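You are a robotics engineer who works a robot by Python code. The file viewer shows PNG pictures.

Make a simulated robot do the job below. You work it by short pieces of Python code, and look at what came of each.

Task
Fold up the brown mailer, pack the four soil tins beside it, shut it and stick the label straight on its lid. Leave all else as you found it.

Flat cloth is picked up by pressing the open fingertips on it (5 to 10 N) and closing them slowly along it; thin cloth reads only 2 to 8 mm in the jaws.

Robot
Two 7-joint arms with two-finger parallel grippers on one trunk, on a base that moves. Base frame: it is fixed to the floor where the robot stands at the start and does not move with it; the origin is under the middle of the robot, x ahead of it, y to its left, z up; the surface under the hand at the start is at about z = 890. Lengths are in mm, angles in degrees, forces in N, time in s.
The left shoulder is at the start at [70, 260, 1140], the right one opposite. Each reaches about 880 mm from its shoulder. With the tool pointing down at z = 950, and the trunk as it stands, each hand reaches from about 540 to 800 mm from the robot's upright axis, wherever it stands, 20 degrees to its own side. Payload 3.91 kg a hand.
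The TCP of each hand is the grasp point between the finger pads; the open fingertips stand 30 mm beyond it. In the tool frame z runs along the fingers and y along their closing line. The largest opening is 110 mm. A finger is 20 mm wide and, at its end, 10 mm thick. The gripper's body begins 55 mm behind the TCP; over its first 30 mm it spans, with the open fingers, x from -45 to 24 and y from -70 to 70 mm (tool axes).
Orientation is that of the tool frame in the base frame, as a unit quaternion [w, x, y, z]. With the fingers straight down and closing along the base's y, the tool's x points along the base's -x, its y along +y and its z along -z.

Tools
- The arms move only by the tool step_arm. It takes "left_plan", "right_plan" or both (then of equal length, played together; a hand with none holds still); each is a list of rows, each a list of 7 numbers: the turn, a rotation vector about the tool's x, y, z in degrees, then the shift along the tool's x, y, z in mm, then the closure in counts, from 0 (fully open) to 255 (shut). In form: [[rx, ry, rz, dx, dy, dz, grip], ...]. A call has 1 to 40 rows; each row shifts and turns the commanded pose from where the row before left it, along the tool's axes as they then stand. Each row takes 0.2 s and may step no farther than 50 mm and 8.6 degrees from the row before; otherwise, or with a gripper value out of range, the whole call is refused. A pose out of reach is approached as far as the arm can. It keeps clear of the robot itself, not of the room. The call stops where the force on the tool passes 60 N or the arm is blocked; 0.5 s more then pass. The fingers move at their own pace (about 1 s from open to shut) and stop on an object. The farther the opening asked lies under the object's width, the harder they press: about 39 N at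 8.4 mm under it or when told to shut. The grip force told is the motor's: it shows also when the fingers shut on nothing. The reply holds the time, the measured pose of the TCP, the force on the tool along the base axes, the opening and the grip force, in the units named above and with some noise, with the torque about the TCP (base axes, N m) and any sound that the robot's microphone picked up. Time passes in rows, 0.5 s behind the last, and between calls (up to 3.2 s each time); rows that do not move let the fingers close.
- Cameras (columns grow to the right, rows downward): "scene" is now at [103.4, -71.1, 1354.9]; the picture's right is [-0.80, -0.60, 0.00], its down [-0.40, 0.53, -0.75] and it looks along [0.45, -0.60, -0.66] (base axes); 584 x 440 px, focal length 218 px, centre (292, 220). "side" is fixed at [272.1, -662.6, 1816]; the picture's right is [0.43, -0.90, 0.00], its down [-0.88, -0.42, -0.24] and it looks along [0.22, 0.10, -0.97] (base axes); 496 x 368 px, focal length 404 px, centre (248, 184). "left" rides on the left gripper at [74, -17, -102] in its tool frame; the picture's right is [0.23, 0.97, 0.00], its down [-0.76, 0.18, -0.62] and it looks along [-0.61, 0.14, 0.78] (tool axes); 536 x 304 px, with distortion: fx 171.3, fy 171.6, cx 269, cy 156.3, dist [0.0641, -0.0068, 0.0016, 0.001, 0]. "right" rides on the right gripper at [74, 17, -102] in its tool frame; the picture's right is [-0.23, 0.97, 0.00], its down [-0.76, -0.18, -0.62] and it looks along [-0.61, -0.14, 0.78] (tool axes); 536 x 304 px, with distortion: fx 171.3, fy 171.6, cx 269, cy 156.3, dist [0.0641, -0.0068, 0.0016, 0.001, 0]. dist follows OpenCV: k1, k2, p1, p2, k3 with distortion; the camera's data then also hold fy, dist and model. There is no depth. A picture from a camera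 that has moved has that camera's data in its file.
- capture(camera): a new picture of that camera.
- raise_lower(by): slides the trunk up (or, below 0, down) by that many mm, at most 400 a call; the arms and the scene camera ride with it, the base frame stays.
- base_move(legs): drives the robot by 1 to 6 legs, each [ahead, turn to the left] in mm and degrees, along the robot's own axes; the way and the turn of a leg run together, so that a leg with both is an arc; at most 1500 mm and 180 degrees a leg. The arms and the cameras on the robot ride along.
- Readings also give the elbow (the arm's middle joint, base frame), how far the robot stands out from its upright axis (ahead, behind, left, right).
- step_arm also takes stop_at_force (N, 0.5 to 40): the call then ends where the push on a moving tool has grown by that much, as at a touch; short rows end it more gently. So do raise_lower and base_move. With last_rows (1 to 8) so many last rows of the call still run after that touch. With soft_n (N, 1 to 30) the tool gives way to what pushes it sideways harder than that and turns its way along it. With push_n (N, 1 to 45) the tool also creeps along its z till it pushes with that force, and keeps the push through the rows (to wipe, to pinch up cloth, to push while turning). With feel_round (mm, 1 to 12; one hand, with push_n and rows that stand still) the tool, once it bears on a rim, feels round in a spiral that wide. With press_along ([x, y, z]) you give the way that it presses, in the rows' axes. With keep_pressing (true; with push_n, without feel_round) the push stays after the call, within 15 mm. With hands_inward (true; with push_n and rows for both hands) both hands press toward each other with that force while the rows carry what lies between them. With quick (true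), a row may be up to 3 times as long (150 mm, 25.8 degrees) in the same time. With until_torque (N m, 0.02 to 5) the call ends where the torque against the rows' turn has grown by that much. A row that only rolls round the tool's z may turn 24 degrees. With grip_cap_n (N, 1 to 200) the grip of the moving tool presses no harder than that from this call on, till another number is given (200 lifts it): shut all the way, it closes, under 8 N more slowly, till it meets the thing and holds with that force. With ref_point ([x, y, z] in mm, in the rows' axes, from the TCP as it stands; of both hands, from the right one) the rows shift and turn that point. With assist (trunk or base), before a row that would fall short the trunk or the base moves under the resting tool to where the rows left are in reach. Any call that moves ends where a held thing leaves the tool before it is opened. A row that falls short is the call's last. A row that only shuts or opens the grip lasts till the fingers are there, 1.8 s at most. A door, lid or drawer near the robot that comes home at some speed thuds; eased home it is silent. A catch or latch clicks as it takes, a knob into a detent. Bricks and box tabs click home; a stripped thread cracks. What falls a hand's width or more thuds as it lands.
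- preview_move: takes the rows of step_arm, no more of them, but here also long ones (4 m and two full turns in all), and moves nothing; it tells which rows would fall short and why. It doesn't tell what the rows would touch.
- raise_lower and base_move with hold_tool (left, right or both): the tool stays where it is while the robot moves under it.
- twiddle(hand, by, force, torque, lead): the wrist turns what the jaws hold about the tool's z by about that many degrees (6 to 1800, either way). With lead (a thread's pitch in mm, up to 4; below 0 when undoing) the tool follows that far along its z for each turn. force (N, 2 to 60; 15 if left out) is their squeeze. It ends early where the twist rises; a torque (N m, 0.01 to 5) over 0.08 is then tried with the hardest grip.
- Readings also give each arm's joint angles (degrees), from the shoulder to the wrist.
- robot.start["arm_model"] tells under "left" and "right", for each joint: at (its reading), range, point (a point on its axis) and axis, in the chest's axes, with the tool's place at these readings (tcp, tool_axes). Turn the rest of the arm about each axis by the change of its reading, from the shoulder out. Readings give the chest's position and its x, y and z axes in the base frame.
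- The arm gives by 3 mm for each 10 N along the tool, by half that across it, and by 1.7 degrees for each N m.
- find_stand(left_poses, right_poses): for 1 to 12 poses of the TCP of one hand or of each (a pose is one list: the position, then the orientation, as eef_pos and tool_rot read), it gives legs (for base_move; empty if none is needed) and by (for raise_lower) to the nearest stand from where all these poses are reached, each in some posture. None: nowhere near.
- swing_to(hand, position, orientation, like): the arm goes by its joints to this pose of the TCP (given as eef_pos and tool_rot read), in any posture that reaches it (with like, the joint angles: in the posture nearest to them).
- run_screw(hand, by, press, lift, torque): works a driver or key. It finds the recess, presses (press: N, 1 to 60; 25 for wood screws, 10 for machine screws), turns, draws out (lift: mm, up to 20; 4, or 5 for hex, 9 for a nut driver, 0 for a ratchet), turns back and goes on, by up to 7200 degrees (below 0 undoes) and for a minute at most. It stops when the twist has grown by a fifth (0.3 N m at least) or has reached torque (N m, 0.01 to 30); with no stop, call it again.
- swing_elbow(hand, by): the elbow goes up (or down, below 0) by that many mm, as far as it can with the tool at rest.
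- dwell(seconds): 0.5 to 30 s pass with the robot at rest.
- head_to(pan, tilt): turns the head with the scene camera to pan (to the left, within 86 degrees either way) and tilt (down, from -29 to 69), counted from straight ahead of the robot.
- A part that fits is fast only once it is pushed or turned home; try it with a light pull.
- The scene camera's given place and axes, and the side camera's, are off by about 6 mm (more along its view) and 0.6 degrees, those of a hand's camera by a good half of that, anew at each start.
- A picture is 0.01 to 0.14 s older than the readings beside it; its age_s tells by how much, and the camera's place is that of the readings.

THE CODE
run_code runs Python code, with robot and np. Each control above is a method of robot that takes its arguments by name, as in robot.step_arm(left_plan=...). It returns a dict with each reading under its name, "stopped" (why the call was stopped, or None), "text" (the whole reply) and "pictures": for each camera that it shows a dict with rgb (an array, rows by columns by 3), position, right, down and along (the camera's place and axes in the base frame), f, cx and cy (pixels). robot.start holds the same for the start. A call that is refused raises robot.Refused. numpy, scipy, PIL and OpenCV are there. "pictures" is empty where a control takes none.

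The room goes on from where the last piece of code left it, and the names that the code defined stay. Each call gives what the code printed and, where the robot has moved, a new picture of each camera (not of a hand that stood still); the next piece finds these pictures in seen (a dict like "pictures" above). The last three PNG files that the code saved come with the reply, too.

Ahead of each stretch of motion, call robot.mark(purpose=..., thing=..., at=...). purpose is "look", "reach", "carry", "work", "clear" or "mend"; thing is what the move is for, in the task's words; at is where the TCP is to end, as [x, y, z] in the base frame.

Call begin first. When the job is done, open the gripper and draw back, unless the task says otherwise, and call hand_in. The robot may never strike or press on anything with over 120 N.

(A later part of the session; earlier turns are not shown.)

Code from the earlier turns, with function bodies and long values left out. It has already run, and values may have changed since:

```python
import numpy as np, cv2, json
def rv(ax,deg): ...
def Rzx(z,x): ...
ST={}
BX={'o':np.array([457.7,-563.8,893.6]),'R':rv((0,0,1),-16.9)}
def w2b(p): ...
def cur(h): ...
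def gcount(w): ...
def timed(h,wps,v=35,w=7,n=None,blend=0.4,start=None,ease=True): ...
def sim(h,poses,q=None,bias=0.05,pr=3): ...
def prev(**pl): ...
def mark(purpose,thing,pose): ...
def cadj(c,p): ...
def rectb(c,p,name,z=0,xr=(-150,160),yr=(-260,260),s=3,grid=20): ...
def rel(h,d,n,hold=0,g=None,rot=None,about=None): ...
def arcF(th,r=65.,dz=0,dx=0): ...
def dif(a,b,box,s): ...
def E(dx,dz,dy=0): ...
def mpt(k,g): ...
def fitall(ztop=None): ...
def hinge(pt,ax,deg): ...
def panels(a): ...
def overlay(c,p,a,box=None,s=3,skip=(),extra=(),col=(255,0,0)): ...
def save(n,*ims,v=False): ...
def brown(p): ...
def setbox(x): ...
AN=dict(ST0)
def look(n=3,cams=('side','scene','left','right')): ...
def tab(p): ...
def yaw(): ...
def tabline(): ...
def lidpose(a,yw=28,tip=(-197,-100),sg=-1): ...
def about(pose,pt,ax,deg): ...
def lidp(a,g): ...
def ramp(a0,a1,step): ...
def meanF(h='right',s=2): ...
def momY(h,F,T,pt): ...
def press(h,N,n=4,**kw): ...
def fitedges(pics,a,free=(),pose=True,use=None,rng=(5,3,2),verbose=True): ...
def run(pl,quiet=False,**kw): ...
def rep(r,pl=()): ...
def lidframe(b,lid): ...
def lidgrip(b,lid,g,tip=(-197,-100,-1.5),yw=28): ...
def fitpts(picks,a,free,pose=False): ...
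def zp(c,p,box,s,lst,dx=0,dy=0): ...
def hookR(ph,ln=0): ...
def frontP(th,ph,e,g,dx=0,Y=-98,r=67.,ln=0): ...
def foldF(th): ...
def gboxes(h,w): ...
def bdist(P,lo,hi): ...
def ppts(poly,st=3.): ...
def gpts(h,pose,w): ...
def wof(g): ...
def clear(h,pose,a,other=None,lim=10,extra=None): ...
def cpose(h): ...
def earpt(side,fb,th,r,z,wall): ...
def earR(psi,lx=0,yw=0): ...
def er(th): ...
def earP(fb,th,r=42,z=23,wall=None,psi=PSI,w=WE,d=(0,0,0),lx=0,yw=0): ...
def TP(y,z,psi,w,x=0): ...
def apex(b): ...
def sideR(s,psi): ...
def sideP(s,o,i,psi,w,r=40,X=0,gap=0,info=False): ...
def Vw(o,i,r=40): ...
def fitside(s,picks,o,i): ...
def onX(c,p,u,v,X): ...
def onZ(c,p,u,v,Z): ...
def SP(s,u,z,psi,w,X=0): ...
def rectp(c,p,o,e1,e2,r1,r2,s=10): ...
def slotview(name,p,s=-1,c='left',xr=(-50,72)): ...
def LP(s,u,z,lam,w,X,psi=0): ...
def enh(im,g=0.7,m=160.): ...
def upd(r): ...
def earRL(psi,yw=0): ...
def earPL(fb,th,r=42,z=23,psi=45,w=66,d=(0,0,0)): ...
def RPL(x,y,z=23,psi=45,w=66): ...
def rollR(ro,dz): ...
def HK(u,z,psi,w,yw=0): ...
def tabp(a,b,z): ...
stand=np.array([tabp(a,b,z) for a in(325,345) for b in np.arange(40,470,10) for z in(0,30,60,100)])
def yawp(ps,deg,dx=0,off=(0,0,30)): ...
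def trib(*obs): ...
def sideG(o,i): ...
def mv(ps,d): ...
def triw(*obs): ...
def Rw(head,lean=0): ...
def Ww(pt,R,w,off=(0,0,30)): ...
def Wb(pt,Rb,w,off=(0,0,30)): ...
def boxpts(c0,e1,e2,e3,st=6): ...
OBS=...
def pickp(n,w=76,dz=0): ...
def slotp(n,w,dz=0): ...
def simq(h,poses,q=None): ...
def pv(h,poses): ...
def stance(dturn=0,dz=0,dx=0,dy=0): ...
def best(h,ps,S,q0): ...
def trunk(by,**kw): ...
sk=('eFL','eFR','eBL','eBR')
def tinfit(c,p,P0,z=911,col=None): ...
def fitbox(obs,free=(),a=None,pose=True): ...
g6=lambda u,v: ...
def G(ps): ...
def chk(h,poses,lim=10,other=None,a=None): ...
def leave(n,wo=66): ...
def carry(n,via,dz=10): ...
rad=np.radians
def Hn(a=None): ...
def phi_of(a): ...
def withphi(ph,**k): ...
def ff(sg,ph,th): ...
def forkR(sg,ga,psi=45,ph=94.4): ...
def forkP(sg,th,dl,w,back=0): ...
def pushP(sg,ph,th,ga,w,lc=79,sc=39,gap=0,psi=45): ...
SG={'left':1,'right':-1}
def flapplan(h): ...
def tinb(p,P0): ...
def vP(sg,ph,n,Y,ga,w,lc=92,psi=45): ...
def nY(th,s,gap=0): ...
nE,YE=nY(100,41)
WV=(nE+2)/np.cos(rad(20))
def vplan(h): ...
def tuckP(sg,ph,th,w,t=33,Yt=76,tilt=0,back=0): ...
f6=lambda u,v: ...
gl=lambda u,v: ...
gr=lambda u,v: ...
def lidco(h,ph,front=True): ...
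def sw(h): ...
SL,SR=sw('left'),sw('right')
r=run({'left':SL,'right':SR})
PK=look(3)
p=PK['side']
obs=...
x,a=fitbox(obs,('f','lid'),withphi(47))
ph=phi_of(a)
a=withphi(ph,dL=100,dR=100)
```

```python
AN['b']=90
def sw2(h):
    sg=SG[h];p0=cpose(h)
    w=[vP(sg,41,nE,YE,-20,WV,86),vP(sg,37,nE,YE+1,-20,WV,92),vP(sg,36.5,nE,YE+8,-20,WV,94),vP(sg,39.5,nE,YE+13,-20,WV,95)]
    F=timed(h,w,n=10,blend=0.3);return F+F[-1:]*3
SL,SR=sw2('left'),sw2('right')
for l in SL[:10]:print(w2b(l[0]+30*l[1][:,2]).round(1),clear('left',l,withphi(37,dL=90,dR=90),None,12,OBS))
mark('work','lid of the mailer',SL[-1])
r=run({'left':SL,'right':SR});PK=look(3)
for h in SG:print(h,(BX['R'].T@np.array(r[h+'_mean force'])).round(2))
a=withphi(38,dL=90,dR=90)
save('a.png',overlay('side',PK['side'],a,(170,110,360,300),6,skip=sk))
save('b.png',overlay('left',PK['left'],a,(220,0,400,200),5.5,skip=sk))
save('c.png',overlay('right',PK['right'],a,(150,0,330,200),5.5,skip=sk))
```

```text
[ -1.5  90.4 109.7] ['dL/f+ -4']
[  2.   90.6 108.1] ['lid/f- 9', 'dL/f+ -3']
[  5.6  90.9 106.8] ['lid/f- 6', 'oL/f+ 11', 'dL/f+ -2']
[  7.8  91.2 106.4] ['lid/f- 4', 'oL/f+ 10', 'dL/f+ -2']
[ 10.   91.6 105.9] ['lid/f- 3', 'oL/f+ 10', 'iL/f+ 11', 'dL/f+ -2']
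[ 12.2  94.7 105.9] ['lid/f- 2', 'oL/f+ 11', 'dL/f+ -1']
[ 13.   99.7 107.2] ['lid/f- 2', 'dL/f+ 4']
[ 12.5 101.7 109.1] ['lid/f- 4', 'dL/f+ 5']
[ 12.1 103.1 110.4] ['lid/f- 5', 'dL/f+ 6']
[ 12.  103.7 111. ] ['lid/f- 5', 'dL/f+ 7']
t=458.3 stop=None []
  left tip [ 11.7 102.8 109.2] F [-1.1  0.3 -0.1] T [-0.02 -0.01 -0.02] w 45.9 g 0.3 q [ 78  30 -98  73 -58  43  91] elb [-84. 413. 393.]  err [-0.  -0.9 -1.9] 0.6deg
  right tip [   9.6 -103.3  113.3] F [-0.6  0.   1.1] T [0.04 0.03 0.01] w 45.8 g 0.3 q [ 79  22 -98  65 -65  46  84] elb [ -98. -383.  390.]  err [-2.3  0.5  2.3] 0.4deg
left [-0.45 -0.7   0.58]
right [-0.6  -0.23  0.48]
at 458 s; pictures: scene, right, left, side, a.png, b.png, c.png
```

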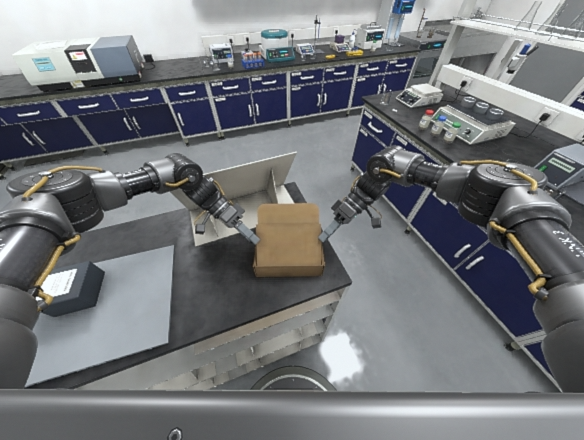

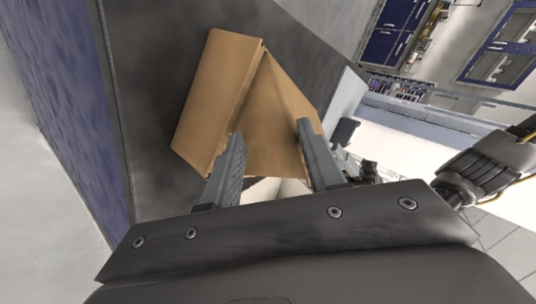

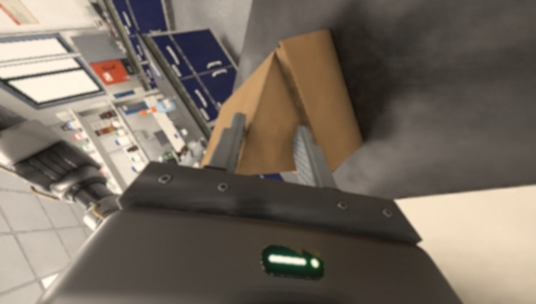

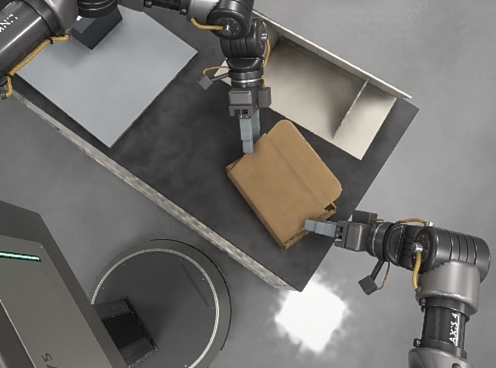

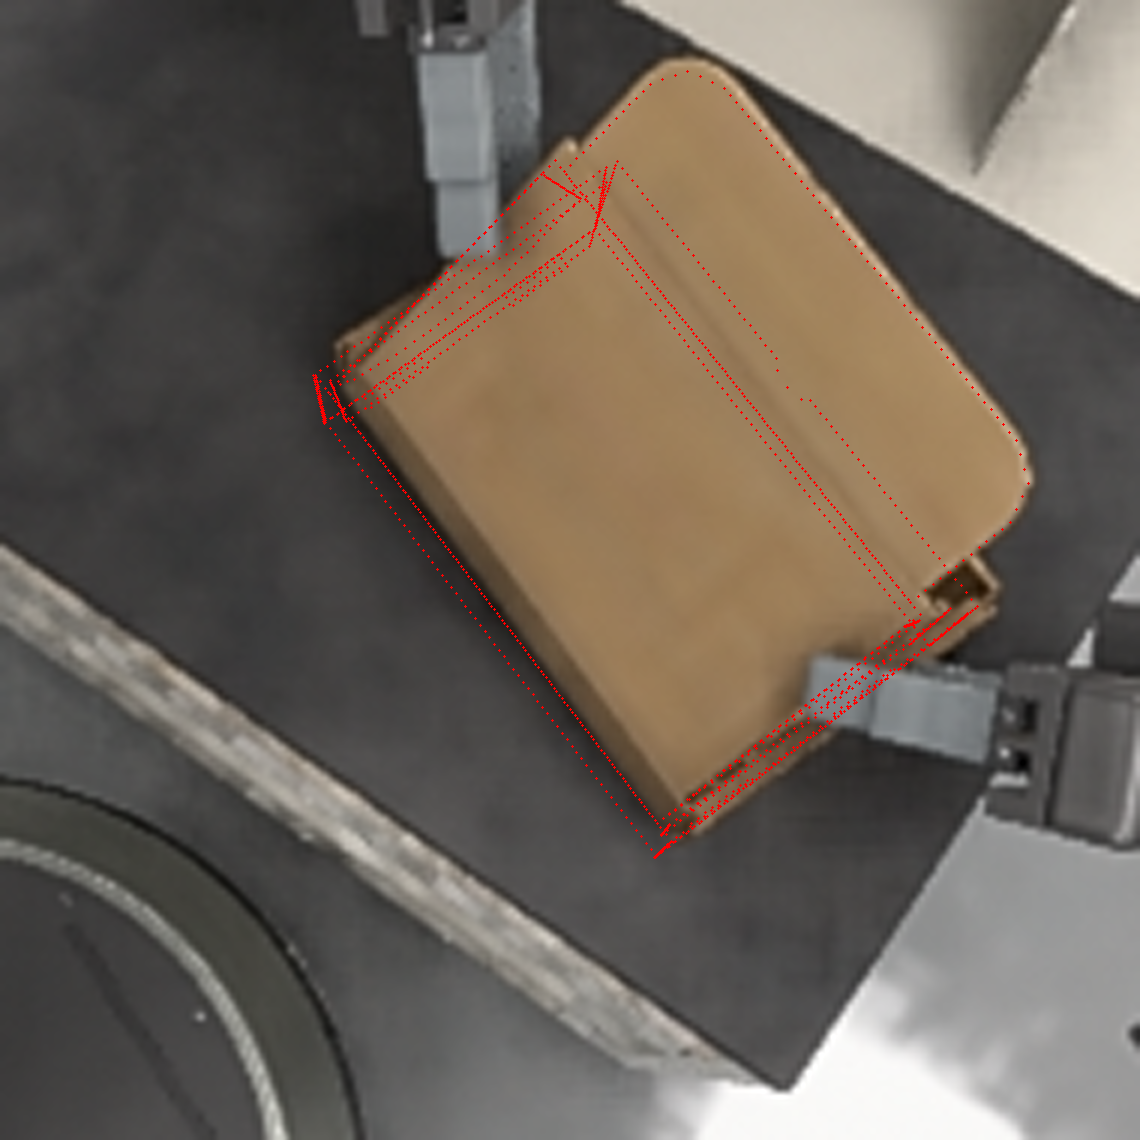

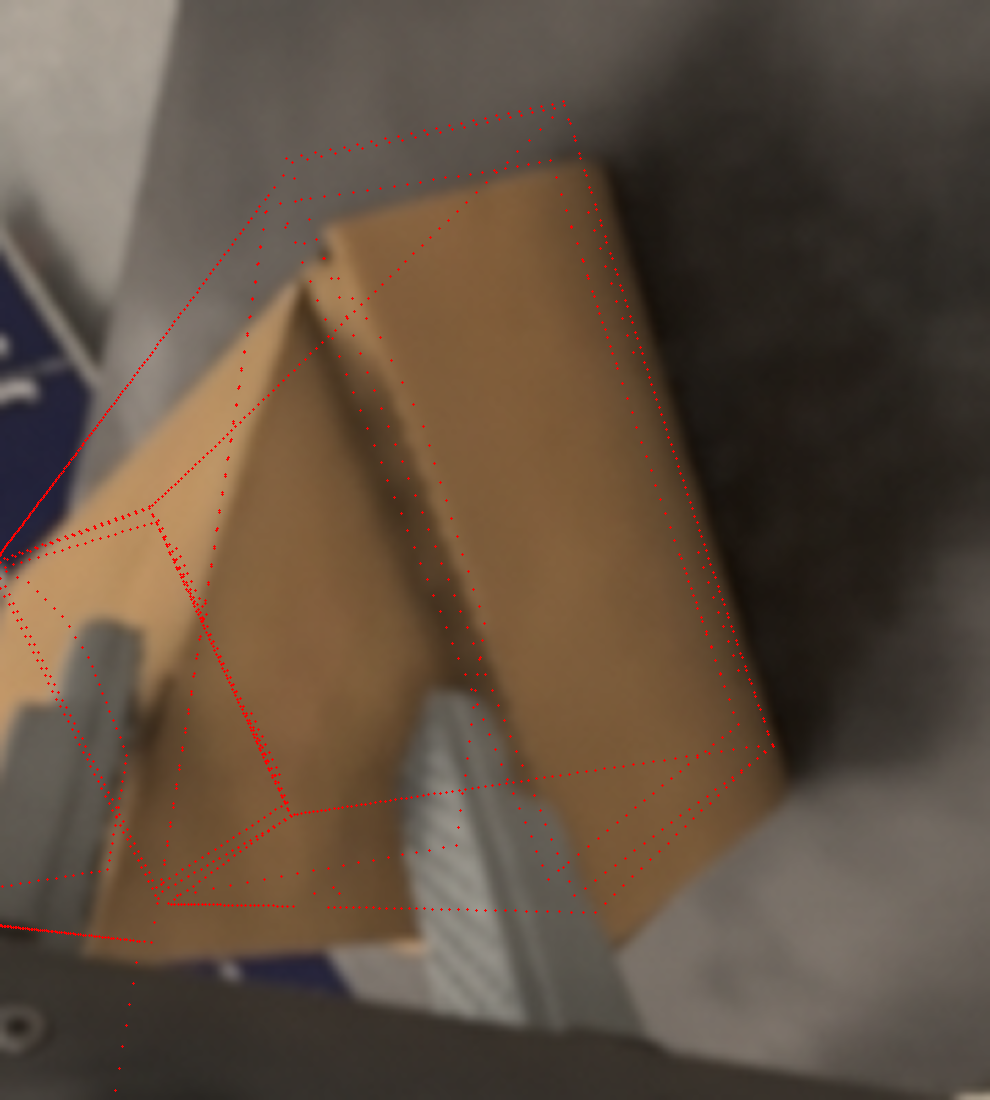

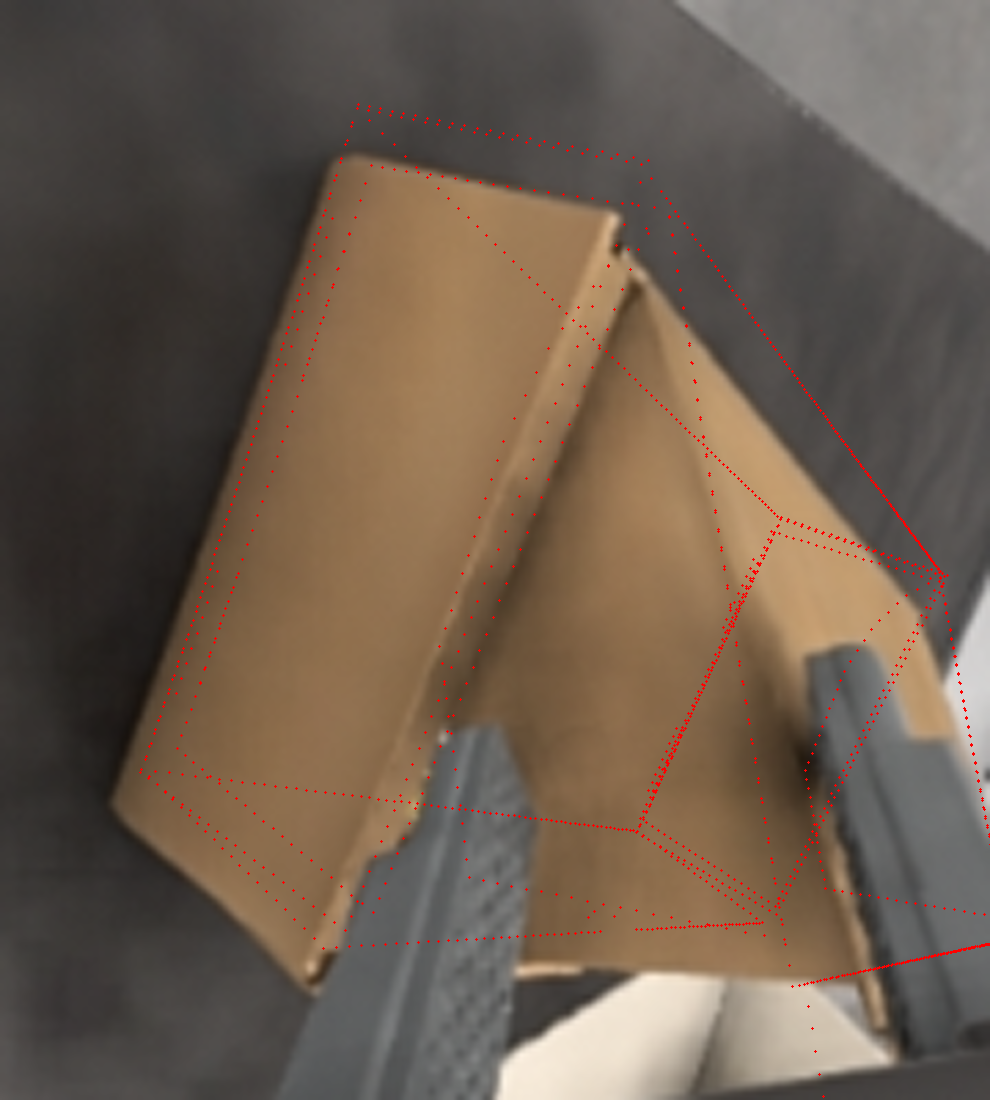

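```python
r=robot.dwell(seconds=2.5);upd(r)
for h in SG:print(h,(BX['R'].T@np.array(r[h+'_mean force'])).round(2))
p=PK['side'];f6=lambda u,v:('side',p,170+u/6,110+v/6)
gl=lambda u,v:('left',PK['left'],220+u/5.5,v/5.5);gr=lambda u,v:('right',PK['right'],150+u/5.5,v/5.5)
obs=[f6(335,346)+((-67.7,110.5,69),),f6(700,835)+((-67.7,-110.5,69),),f6(995,612)+((67.7,-110.5,69),),f6(1000,586)+(lambda P:P['f'][7]+[1.5,0,0],),
 gl(324,228)+((-67.7,110.5,69),),gl(598,158)+((-67.7,112,-1),),gl(792,792)+((67.7,112,-1),),
 gr(616,211)+((-67.7,-110.5,69),),gr(338,153)+((-67.7,-112,-1),),gr(305,975)+((67.7,-110.5,69),),gr(110,802)+((67.7,-112,-1),),
 f6(570,138)+(lambda P:P['lid'][1]+[-1,0,1],),f6(933,606)+(lambda P:P['lid'][2]+[-1,0,1],)]
x,a=fitbox(obs,('lid',),withphi(43))
setbox(x);ph=phi_of(a);print(ph)
PK=look(3)
a=withphi(ph,dL=88,dR=88)
save('a.png',overlay('side',PK['side'],a,(170,110,360,300),6,skip=sk))
save('b.png',overlay('left',PK['left'],a,(220,0,400,200),5.5,skip=sk))
save('c.png',overlay('right',PK['right'],a,(150,0,330,200),5.5,skip=sk))
for h in SG:print(h,lidco(h,ph),lidco(h,ph,False))
print(tab(BX['o']),w2b(stand)[np.argmin(np.linalg.norm(w2b(stand)[:,:2]-[60,100],axis=1))])
```

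```text
left [-0.5  -0.32  0.57]
right [-0.32 -0.21  0.89]
pose [ 483.8  -641.43  -28.21] was [ 474.06 -636.3   -27.34] {'lid': 48.2} res [-0.3 -0.1 -0.5  0.   0.3 -0.2  0.5  0.8  3.  -1.5  3.6 -2.1  4.3  0.4
 -1.6 -0.3 -3.9 -2.7 -1.  -0.1 -3.5  0.8  0.2  1.   0.   0. ]
41.8
left [ 82.3  37.6 106.3] [84.5 -5.4 90.3]
right [  85.9   35.2 -106. ] [ 87.5  -7.9 -90.7]
Traceback (most recent call last):
  File "code182", line 18, in <module>
    print(tab(BX['o']),w2b(stand)[np.argmin(np.linalg.norm(w2b(stand)[:,:2]-[60,100],axis=1))])
                       ~~~^^^^^^^
  File "code10", line 7, in w2b
    def w2b(p): return BX['R'].T@(np.array(p,float)-BX['o'])
                       ~~~~~~~~~^^~~~~~~~~~~~~~~~~~~~~~~~~~~
ValueError: matmul: Input operand 1 has a mismatch in its core dimension 0, with gufunc signature (n?,k),(k,m?)->(n?,m?) (size 344 is different from 3)
at 461 s; pictures: scene, side, a.png, b.png, c.png
```

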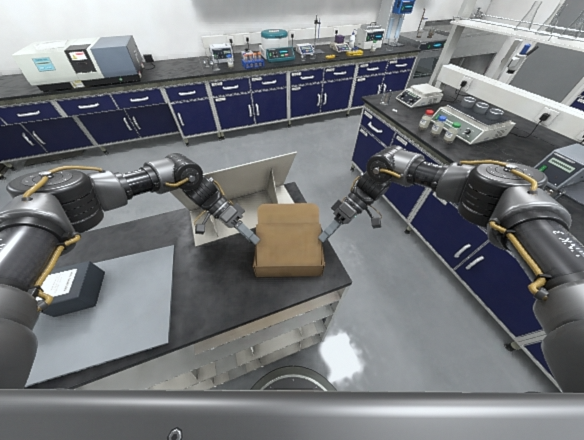

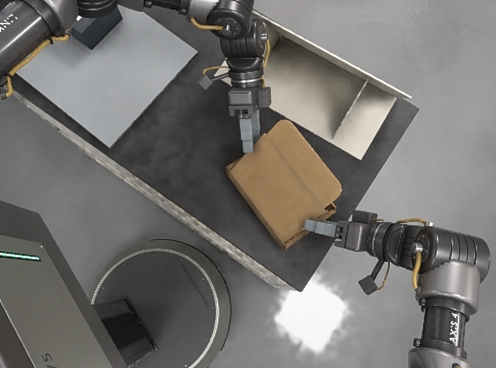

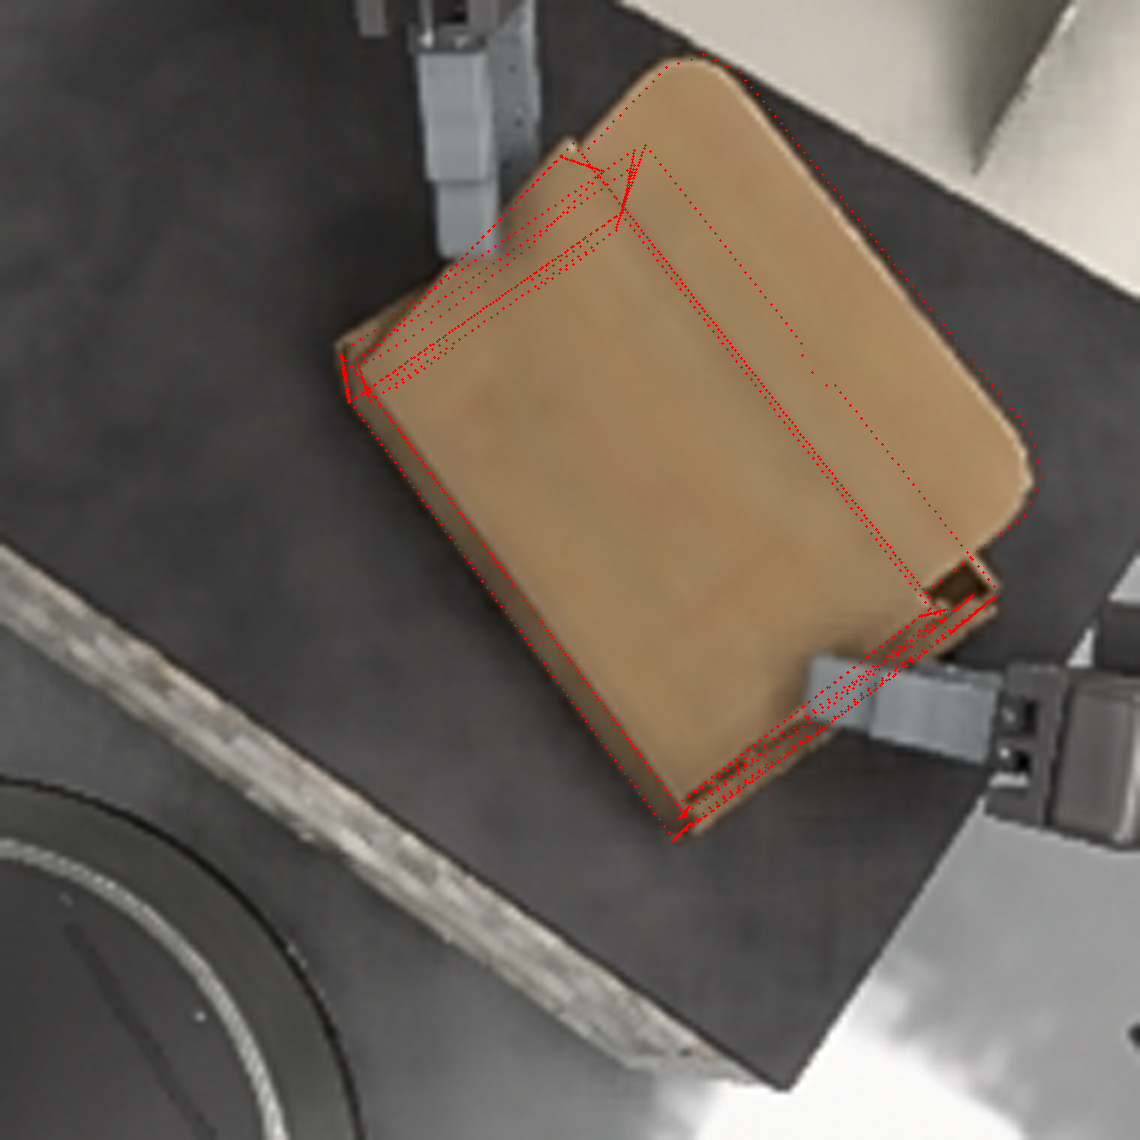

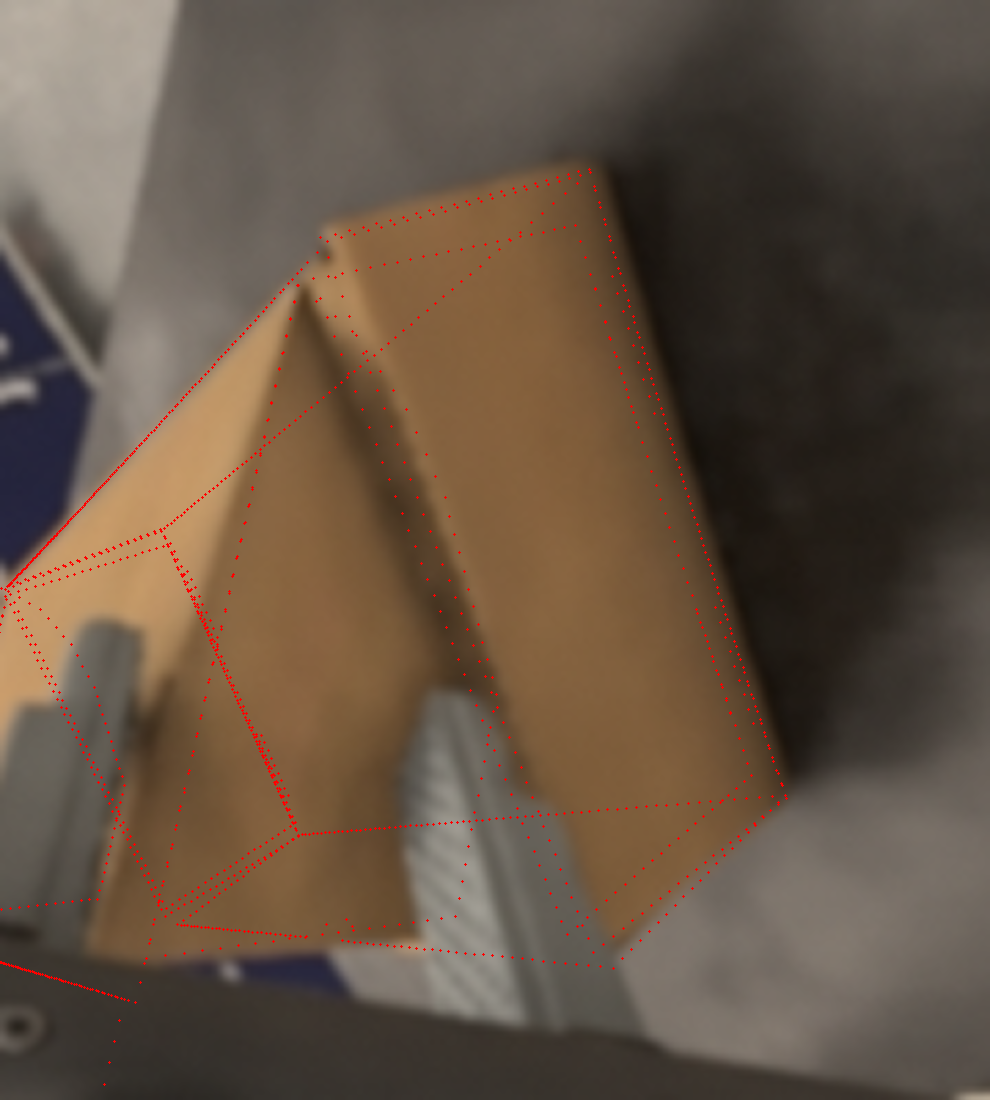

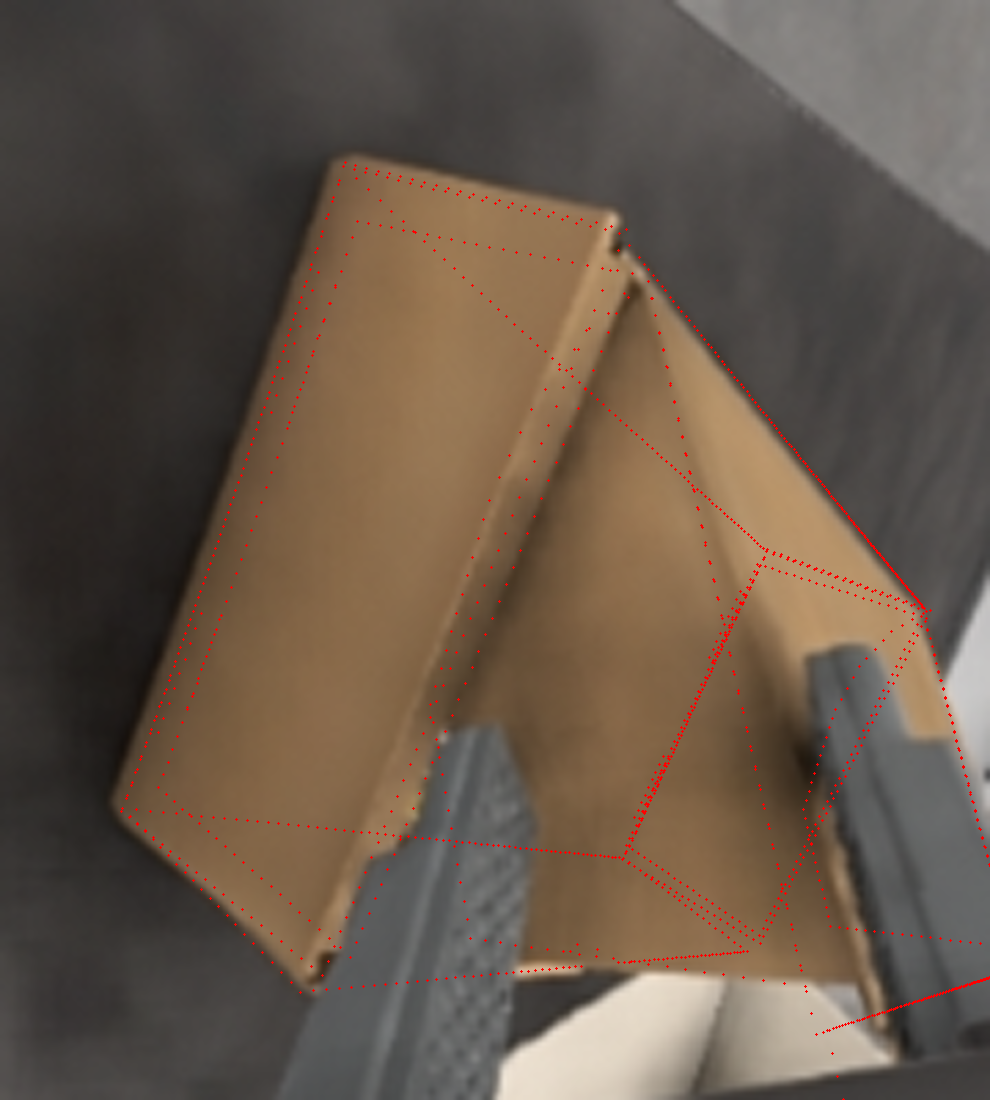

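```python
PHN=44.3
def lidP(h,ph,l,Y,gap=0,psi=18,pitch=-10,w=0):
    "closed fingertip's front lower corner on the lid's outer face"
    sg=SG[h];R=rv((0,1,0),pitch)@forkR(sg,0,psi,90);o,u,d,m=ff(sg,ph,90);yf=np.sign(R[0,1])
    return Wb(Hn()+l*u-(2+gap)*d+[0,Y,0],R,w,(8,yf*(w/2+9),29))
aN=withphi(PHN,dL=88,dR=88)
p0=cpose('left');up1=mv(p0,(-10,14,14))
LA=timed('left',[up1,mv(lidP('left',PHN,100,70,30,psi=32,pitch=4,w=14),(0,0,0)),lidP('left',PHN,106,14,12),lidP('left',PHN,106,8,0.5)],v=25,w=7.5)
print(len(LA));chk('left',LA,12,cpose('right'),aN)
def tuckP(sg,ph,th,w,t=36,Yt=80,back=0,off=0):
    E=Hn()+128*np.array([np.cos(rad(ph)),0,np.sin(rad(ph))]);e=np.array([np.cos(rad(ph-th)),0,np.sin(rad(ph-th))]);o=np.array([-e[2],0,e[0]])
    return Wb(E+t*e+off*o+[0,sg*Yt,0],Rzx((0,-sg,0),-e),w,(0,0,30+back))
p0=cpose('right')
RA=timed('right',[mv(p0,(-4,-22,12)),tuckP(-1,PHN,0,30,t=15,back=62),tuckP(-1,PHN,0,24,back=38)],v=25,w=7.5)
print(len(RA));chk('right',RA,12,LA[-1],aN)
fold=[(44.3,2),(44.2,7),(44,14),(44,21),(43.5,28),(43,35),(42.5,42),(42,49),(41.5,56),(41,63),(40,70),(39,76.5),(38,83),(36.5,89),(35,93.5),(33.5,96),(32,96),(29,96),(26,96),(24,96),(23,96)]
TF=[tuckP(-1,ph,th,3) for ph,th in fold]
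for (ph,th),ps in zip(fold,TF):
    a=withphi(ph,dL=88,dR=88,tuck=th);tp=panels(a)['tuck'][3]
    print(ph,th,tp.round(1),[c for c in clear('right',ps,a,lidP('left',ph,106,8,2),8,OBS) if not c.startswith('tuck/f')],[c for c in clear('left',lidP('left',ph,106,8,2),a,None,12,OBS) if not c.startswith('lid/f')])
sim('left',LA,pr=20);sim('right',RA+[tuckP(-1,PHN,0,3)]+TF,pr=6)
prev(left=LA);prev(right=RA+[tuckP(-1,PHN,0,3)]+TF)
```

```text
13
0 [ -4. 108. 115.] ['lid/f- 7', 'dL/f- 8']
2 [-15. 107. 132.] ['dL/f+ 8']
3 [-19. 100. 137.] ['lid/f+ 1', 'dL/f+ 1']
4 [-22.  93. 143.] ['lid/f+ -1', 'dL/f+ -1']
5 [-26.  85. 149.] ['lid/f+ 6', 'dL/f+ 6']
11 [ -7.   3. 148.] ['lid/f+ 7']
12 [ -3.   0. 144.] ['lid/f+ 2']
11
0 [   1. -110.  114.] ['lid/f+ 3', 'dR/f+ 4']
44.3 2 [ 71.2  74.  200.8] [] []
44.2 7 [ 74.9  74.  196.3] [] []
44 14 [ 79.6  74.  189.4] [] []
44 21 [ 83.1  74.  182.5] [] []
43.5 28 [ 86.6  74.  173.9] [] []
43 35 [ 89.   74.  165.1] [] []
42.5 42 [ 90.4  74.  156. ] [] []
42 49 [ 90.7  74.  147. ] [] []
41.5 56 [ 89.9  74.  138. ] [] []
41 63 [ 88.   74.  129.4] [] []
40 70 [ 85.6  74.  119.8] [] []
39 76.5 [ 82.5  74.  111.2] [] []
38 83 [ 78.4  74.  103.3] ['dR/f- 7'] []
36.5 89 [74.2 74.  95.2] ['dR/f- 4'] []
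35 93.5 [70.8 74.  88.7] ['dR/f- 2'] []
33.5 96 [68.8 74.  83.8] ['dR/f- 1'] []
32 96 [69.2 74.  80.2] ['dR/f- 1'] []
29 96 [69.6 74.  73.1] ['dR/f- 1'] []
26 96 [69.6 74.  65.9] ['oR/f- 7', 'iR/f- 7', 'dR/f- 1'] []
24 96 [69.4 74.  61.1] ['eFR/f- 7', 'oR/f- 3', 'iR/f- 3', 'dR/f- 1'] []
23 96 [69.2 74.  58.8] ['eFR/f- 5', 'oR/f- 1', 'iR/f- 1', 'dR/f- 1'] []
0 [ 79  32 -97  76 -58  42  92] err 0.0 marg 26 elbow [-104.  420.  393.] wr [ 70. 277. 329.]
12 [  91   16 -101  105  -61  -11   87] err 0.0 marg 23 elbow [-65. 321. 467.] wr [-37.  92. 424.]
0 [ 80  23 -99  65 -64  46  84] err 0.0 marg 20 elbow [-105. -392.  394.] wr [  82. -267.  330.]
6 [ 61  39 -77  74 -42  51  84] err 0.0 marg 42 elbow [-186. -487.  317.] wr [  19. -389.  260.]
12 [ 52  33 -65  74 -34  49  88] err 0.0 marg 50 elbow [-192. -456.  269.] wr [  13. -351.  226.]
18 [ 51  28 -59  62 -48  51 116] err 0.0 marg 36 elbow [-181. -424.  256.] wr [  36. -349.  209.]
24 [ 50  22 -52  48 -65  50 144] err 0.0 marg 19 elbow [-172. -389.  245.] wr [  50. -350.  181.]
30 [ 55  16 -63  30 -70  62 156] err 0.0 marg 14 elbow [-146. -347.  260.] wr [  65. -337.  159.]
32 [ 56  14 -68  26 -68  66 159] err 0.0 marg 13 elbow [-142. -337.  262.] wr [  66. -331.  155.]
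every row is in reach
every row is in reach
at 461 s; pictures: scene, side
```

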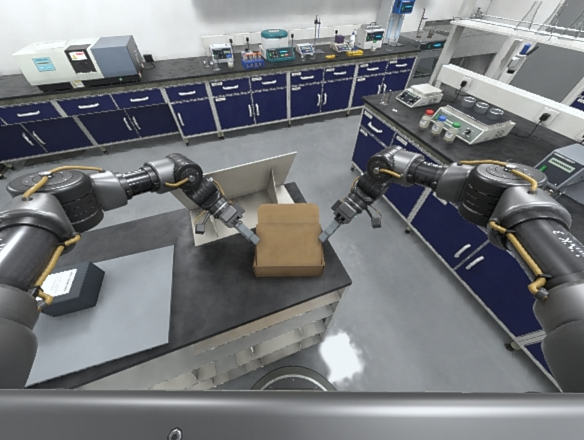

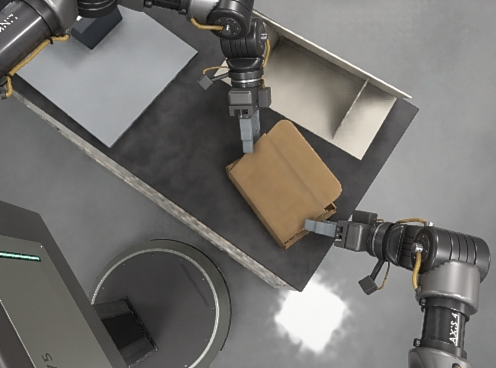

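```python
p0=cpose('left');up1=mv(p0,(-14,14,20));up1=(up1[0],up1[1],gcount(30))
LA=timed('left',[up1,lidP('left',PHN,100,88,34,psi=34,pitch=6,w=8),lidP('left',PHN,106,16,14),lidP('left',PHN,106,8,0.0)],v=25,w=7.5)
print(len(LA));chk('left',LA,9,cpose('right'),aN)
bad=[c for ps in LA[1:-2] for c in clear('left',ps,aN,None,5,OBS)]
if not bad:
    mark('reach','lid of the mailer',LA[-1]);r=run({'left':LA+LA[-1:]*3})
    for h in SG:print(h,(BX['R'].T@np.array(r[h+'_mean force'])).round(2))
    PK=look(3)
    save('a.png',overlay('side',PK['side'],aN,(170,110,360,300),6,skip=sk))
    save('c.png',overlay('right',PK['right'],aN,(150,0,330,200),5.5,skip=sk))
```

```text
13
0 [ -4. 107. 116.] ['lid/f- 6', 'dL/f- 7']
3 [-22. 106. 143.] ['lid/f+ 6', 'dL/f+ 6']
11 [ -7.   4. 148.] ['lid/f+ 7']
12 [ -2.   0. 144.] ['lid/f+ 1']
t=464.1 stop=None []
  left tip [ -2.   -1.6 144.8] F [-0.4  0.5  0. ] T [0.02 0.   0.04] w 0.0 g 3.3 q [  93   16 -102  105  -60  -10   88] elb [-65. 320. 472.]  err [ 0.4 -1.8  1.1] 0.2deg
  right tip [   0.3 -103.1  112.9] F [-0.3 -0.5  0.4] T [0.   0.   0.03] w 45.4 g 0.0 q [ 80  22 -97  65 -65  45  84] elb [-103. -387.  388.] 
left [-0.81  0.54  1.47]
right [-0.32 -0.07  0.35]
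at 464 s; pictures: scene, left, side, a.png, c.png
```

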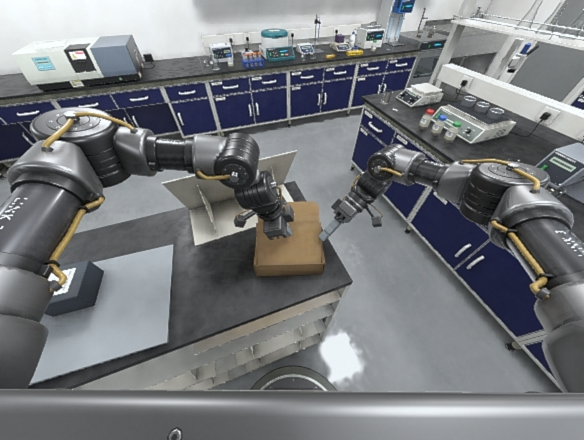

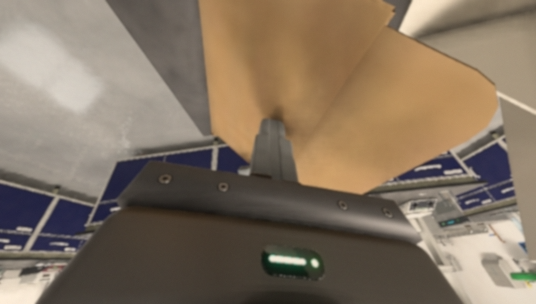

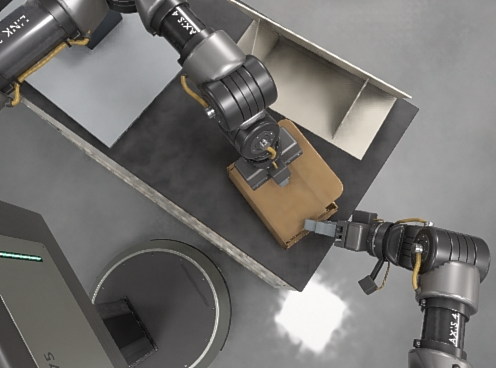

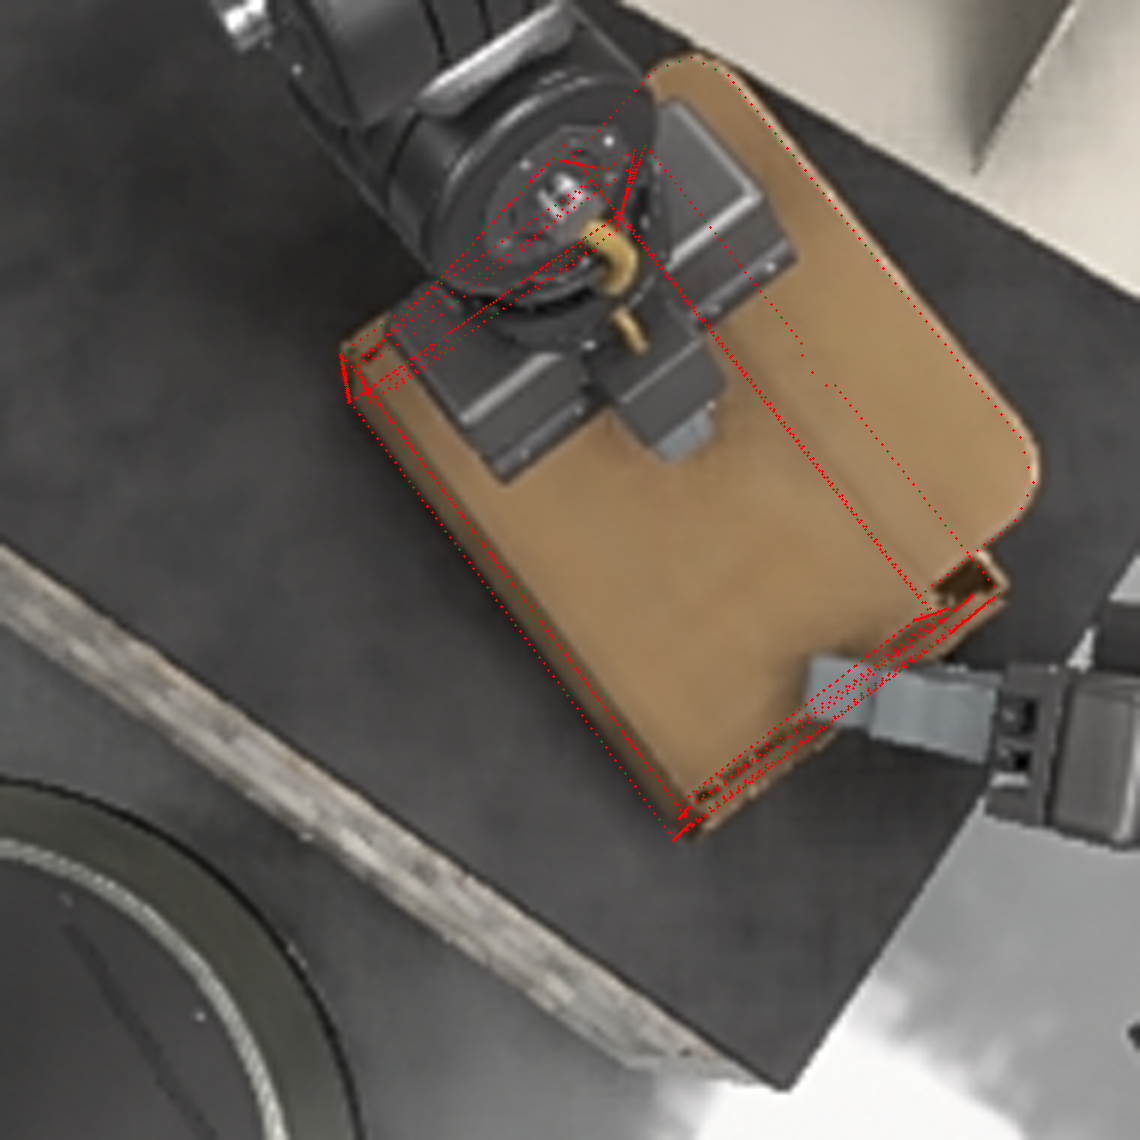

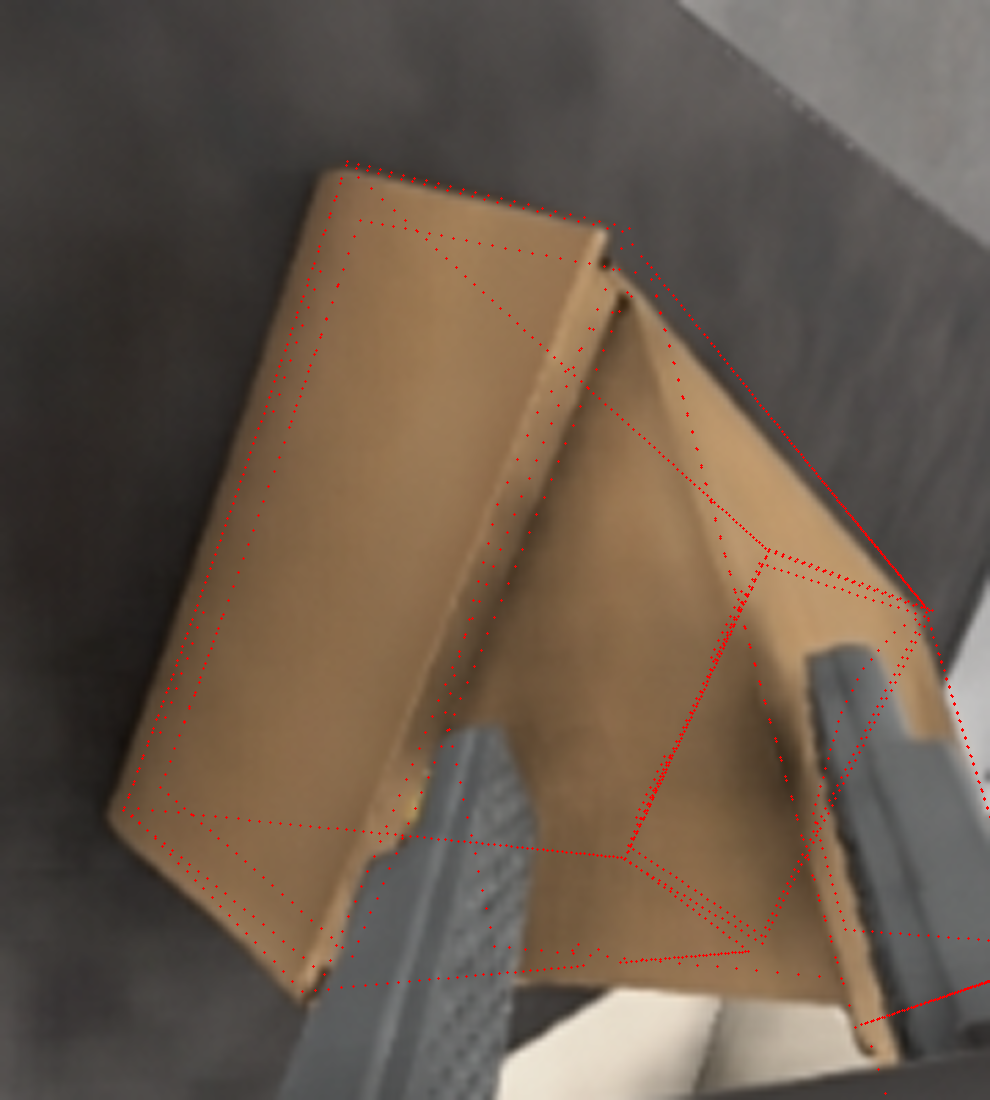

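```python
BX['o']=BX['o']+BX['R']@[2.5,0,0]
p0=cpose('right')
RA=timed('right',[mv(p0,(-4,-22,12)),tuckP(-1,PHN,0,30,t=15,back=62),tuckP(-1,PHN,0,24,back=34)],v=25,w=7.5)
mark('reach','tuck flap of the mailer',RA[-1]);r=run({'right':RA});PK=look(4)
save('a.png',overlay('side',PK['side'],aN,(170,110,360,300),6,skip=sk))
save('b.png',overlay('scene',PK['scene'],aN,(220,180,360,300),8,skip=sk))
save('c.png',overlay('right',PK['right'],aN,(130,0,400,220),4.4,skip=sk))
```

```text
t=467.1 stop=None []
  left tip [ -4.5  -1.9 144.9] F [-0.2  0.6  1.4] T [-0.02 -0.01  0.  ] w 0.0 g 3.5 q [  92   16 -102  104  -60  -10   87] elb [-68. 317. 472.] 
  right tip [  47.6 -114.7  184.2] F [ 0.2 -0.9  0. ] T [-0.01 -0.    0.01] w 24.5 g 0.1 q [ 52  36 -64  72 -37  52  84] elb [-198. -470.  280.]  err [-2.1 -0.7  1.5] 0.3deg
at 467 s; pictures: scene, right, side, a.png, b.png, c.png
```

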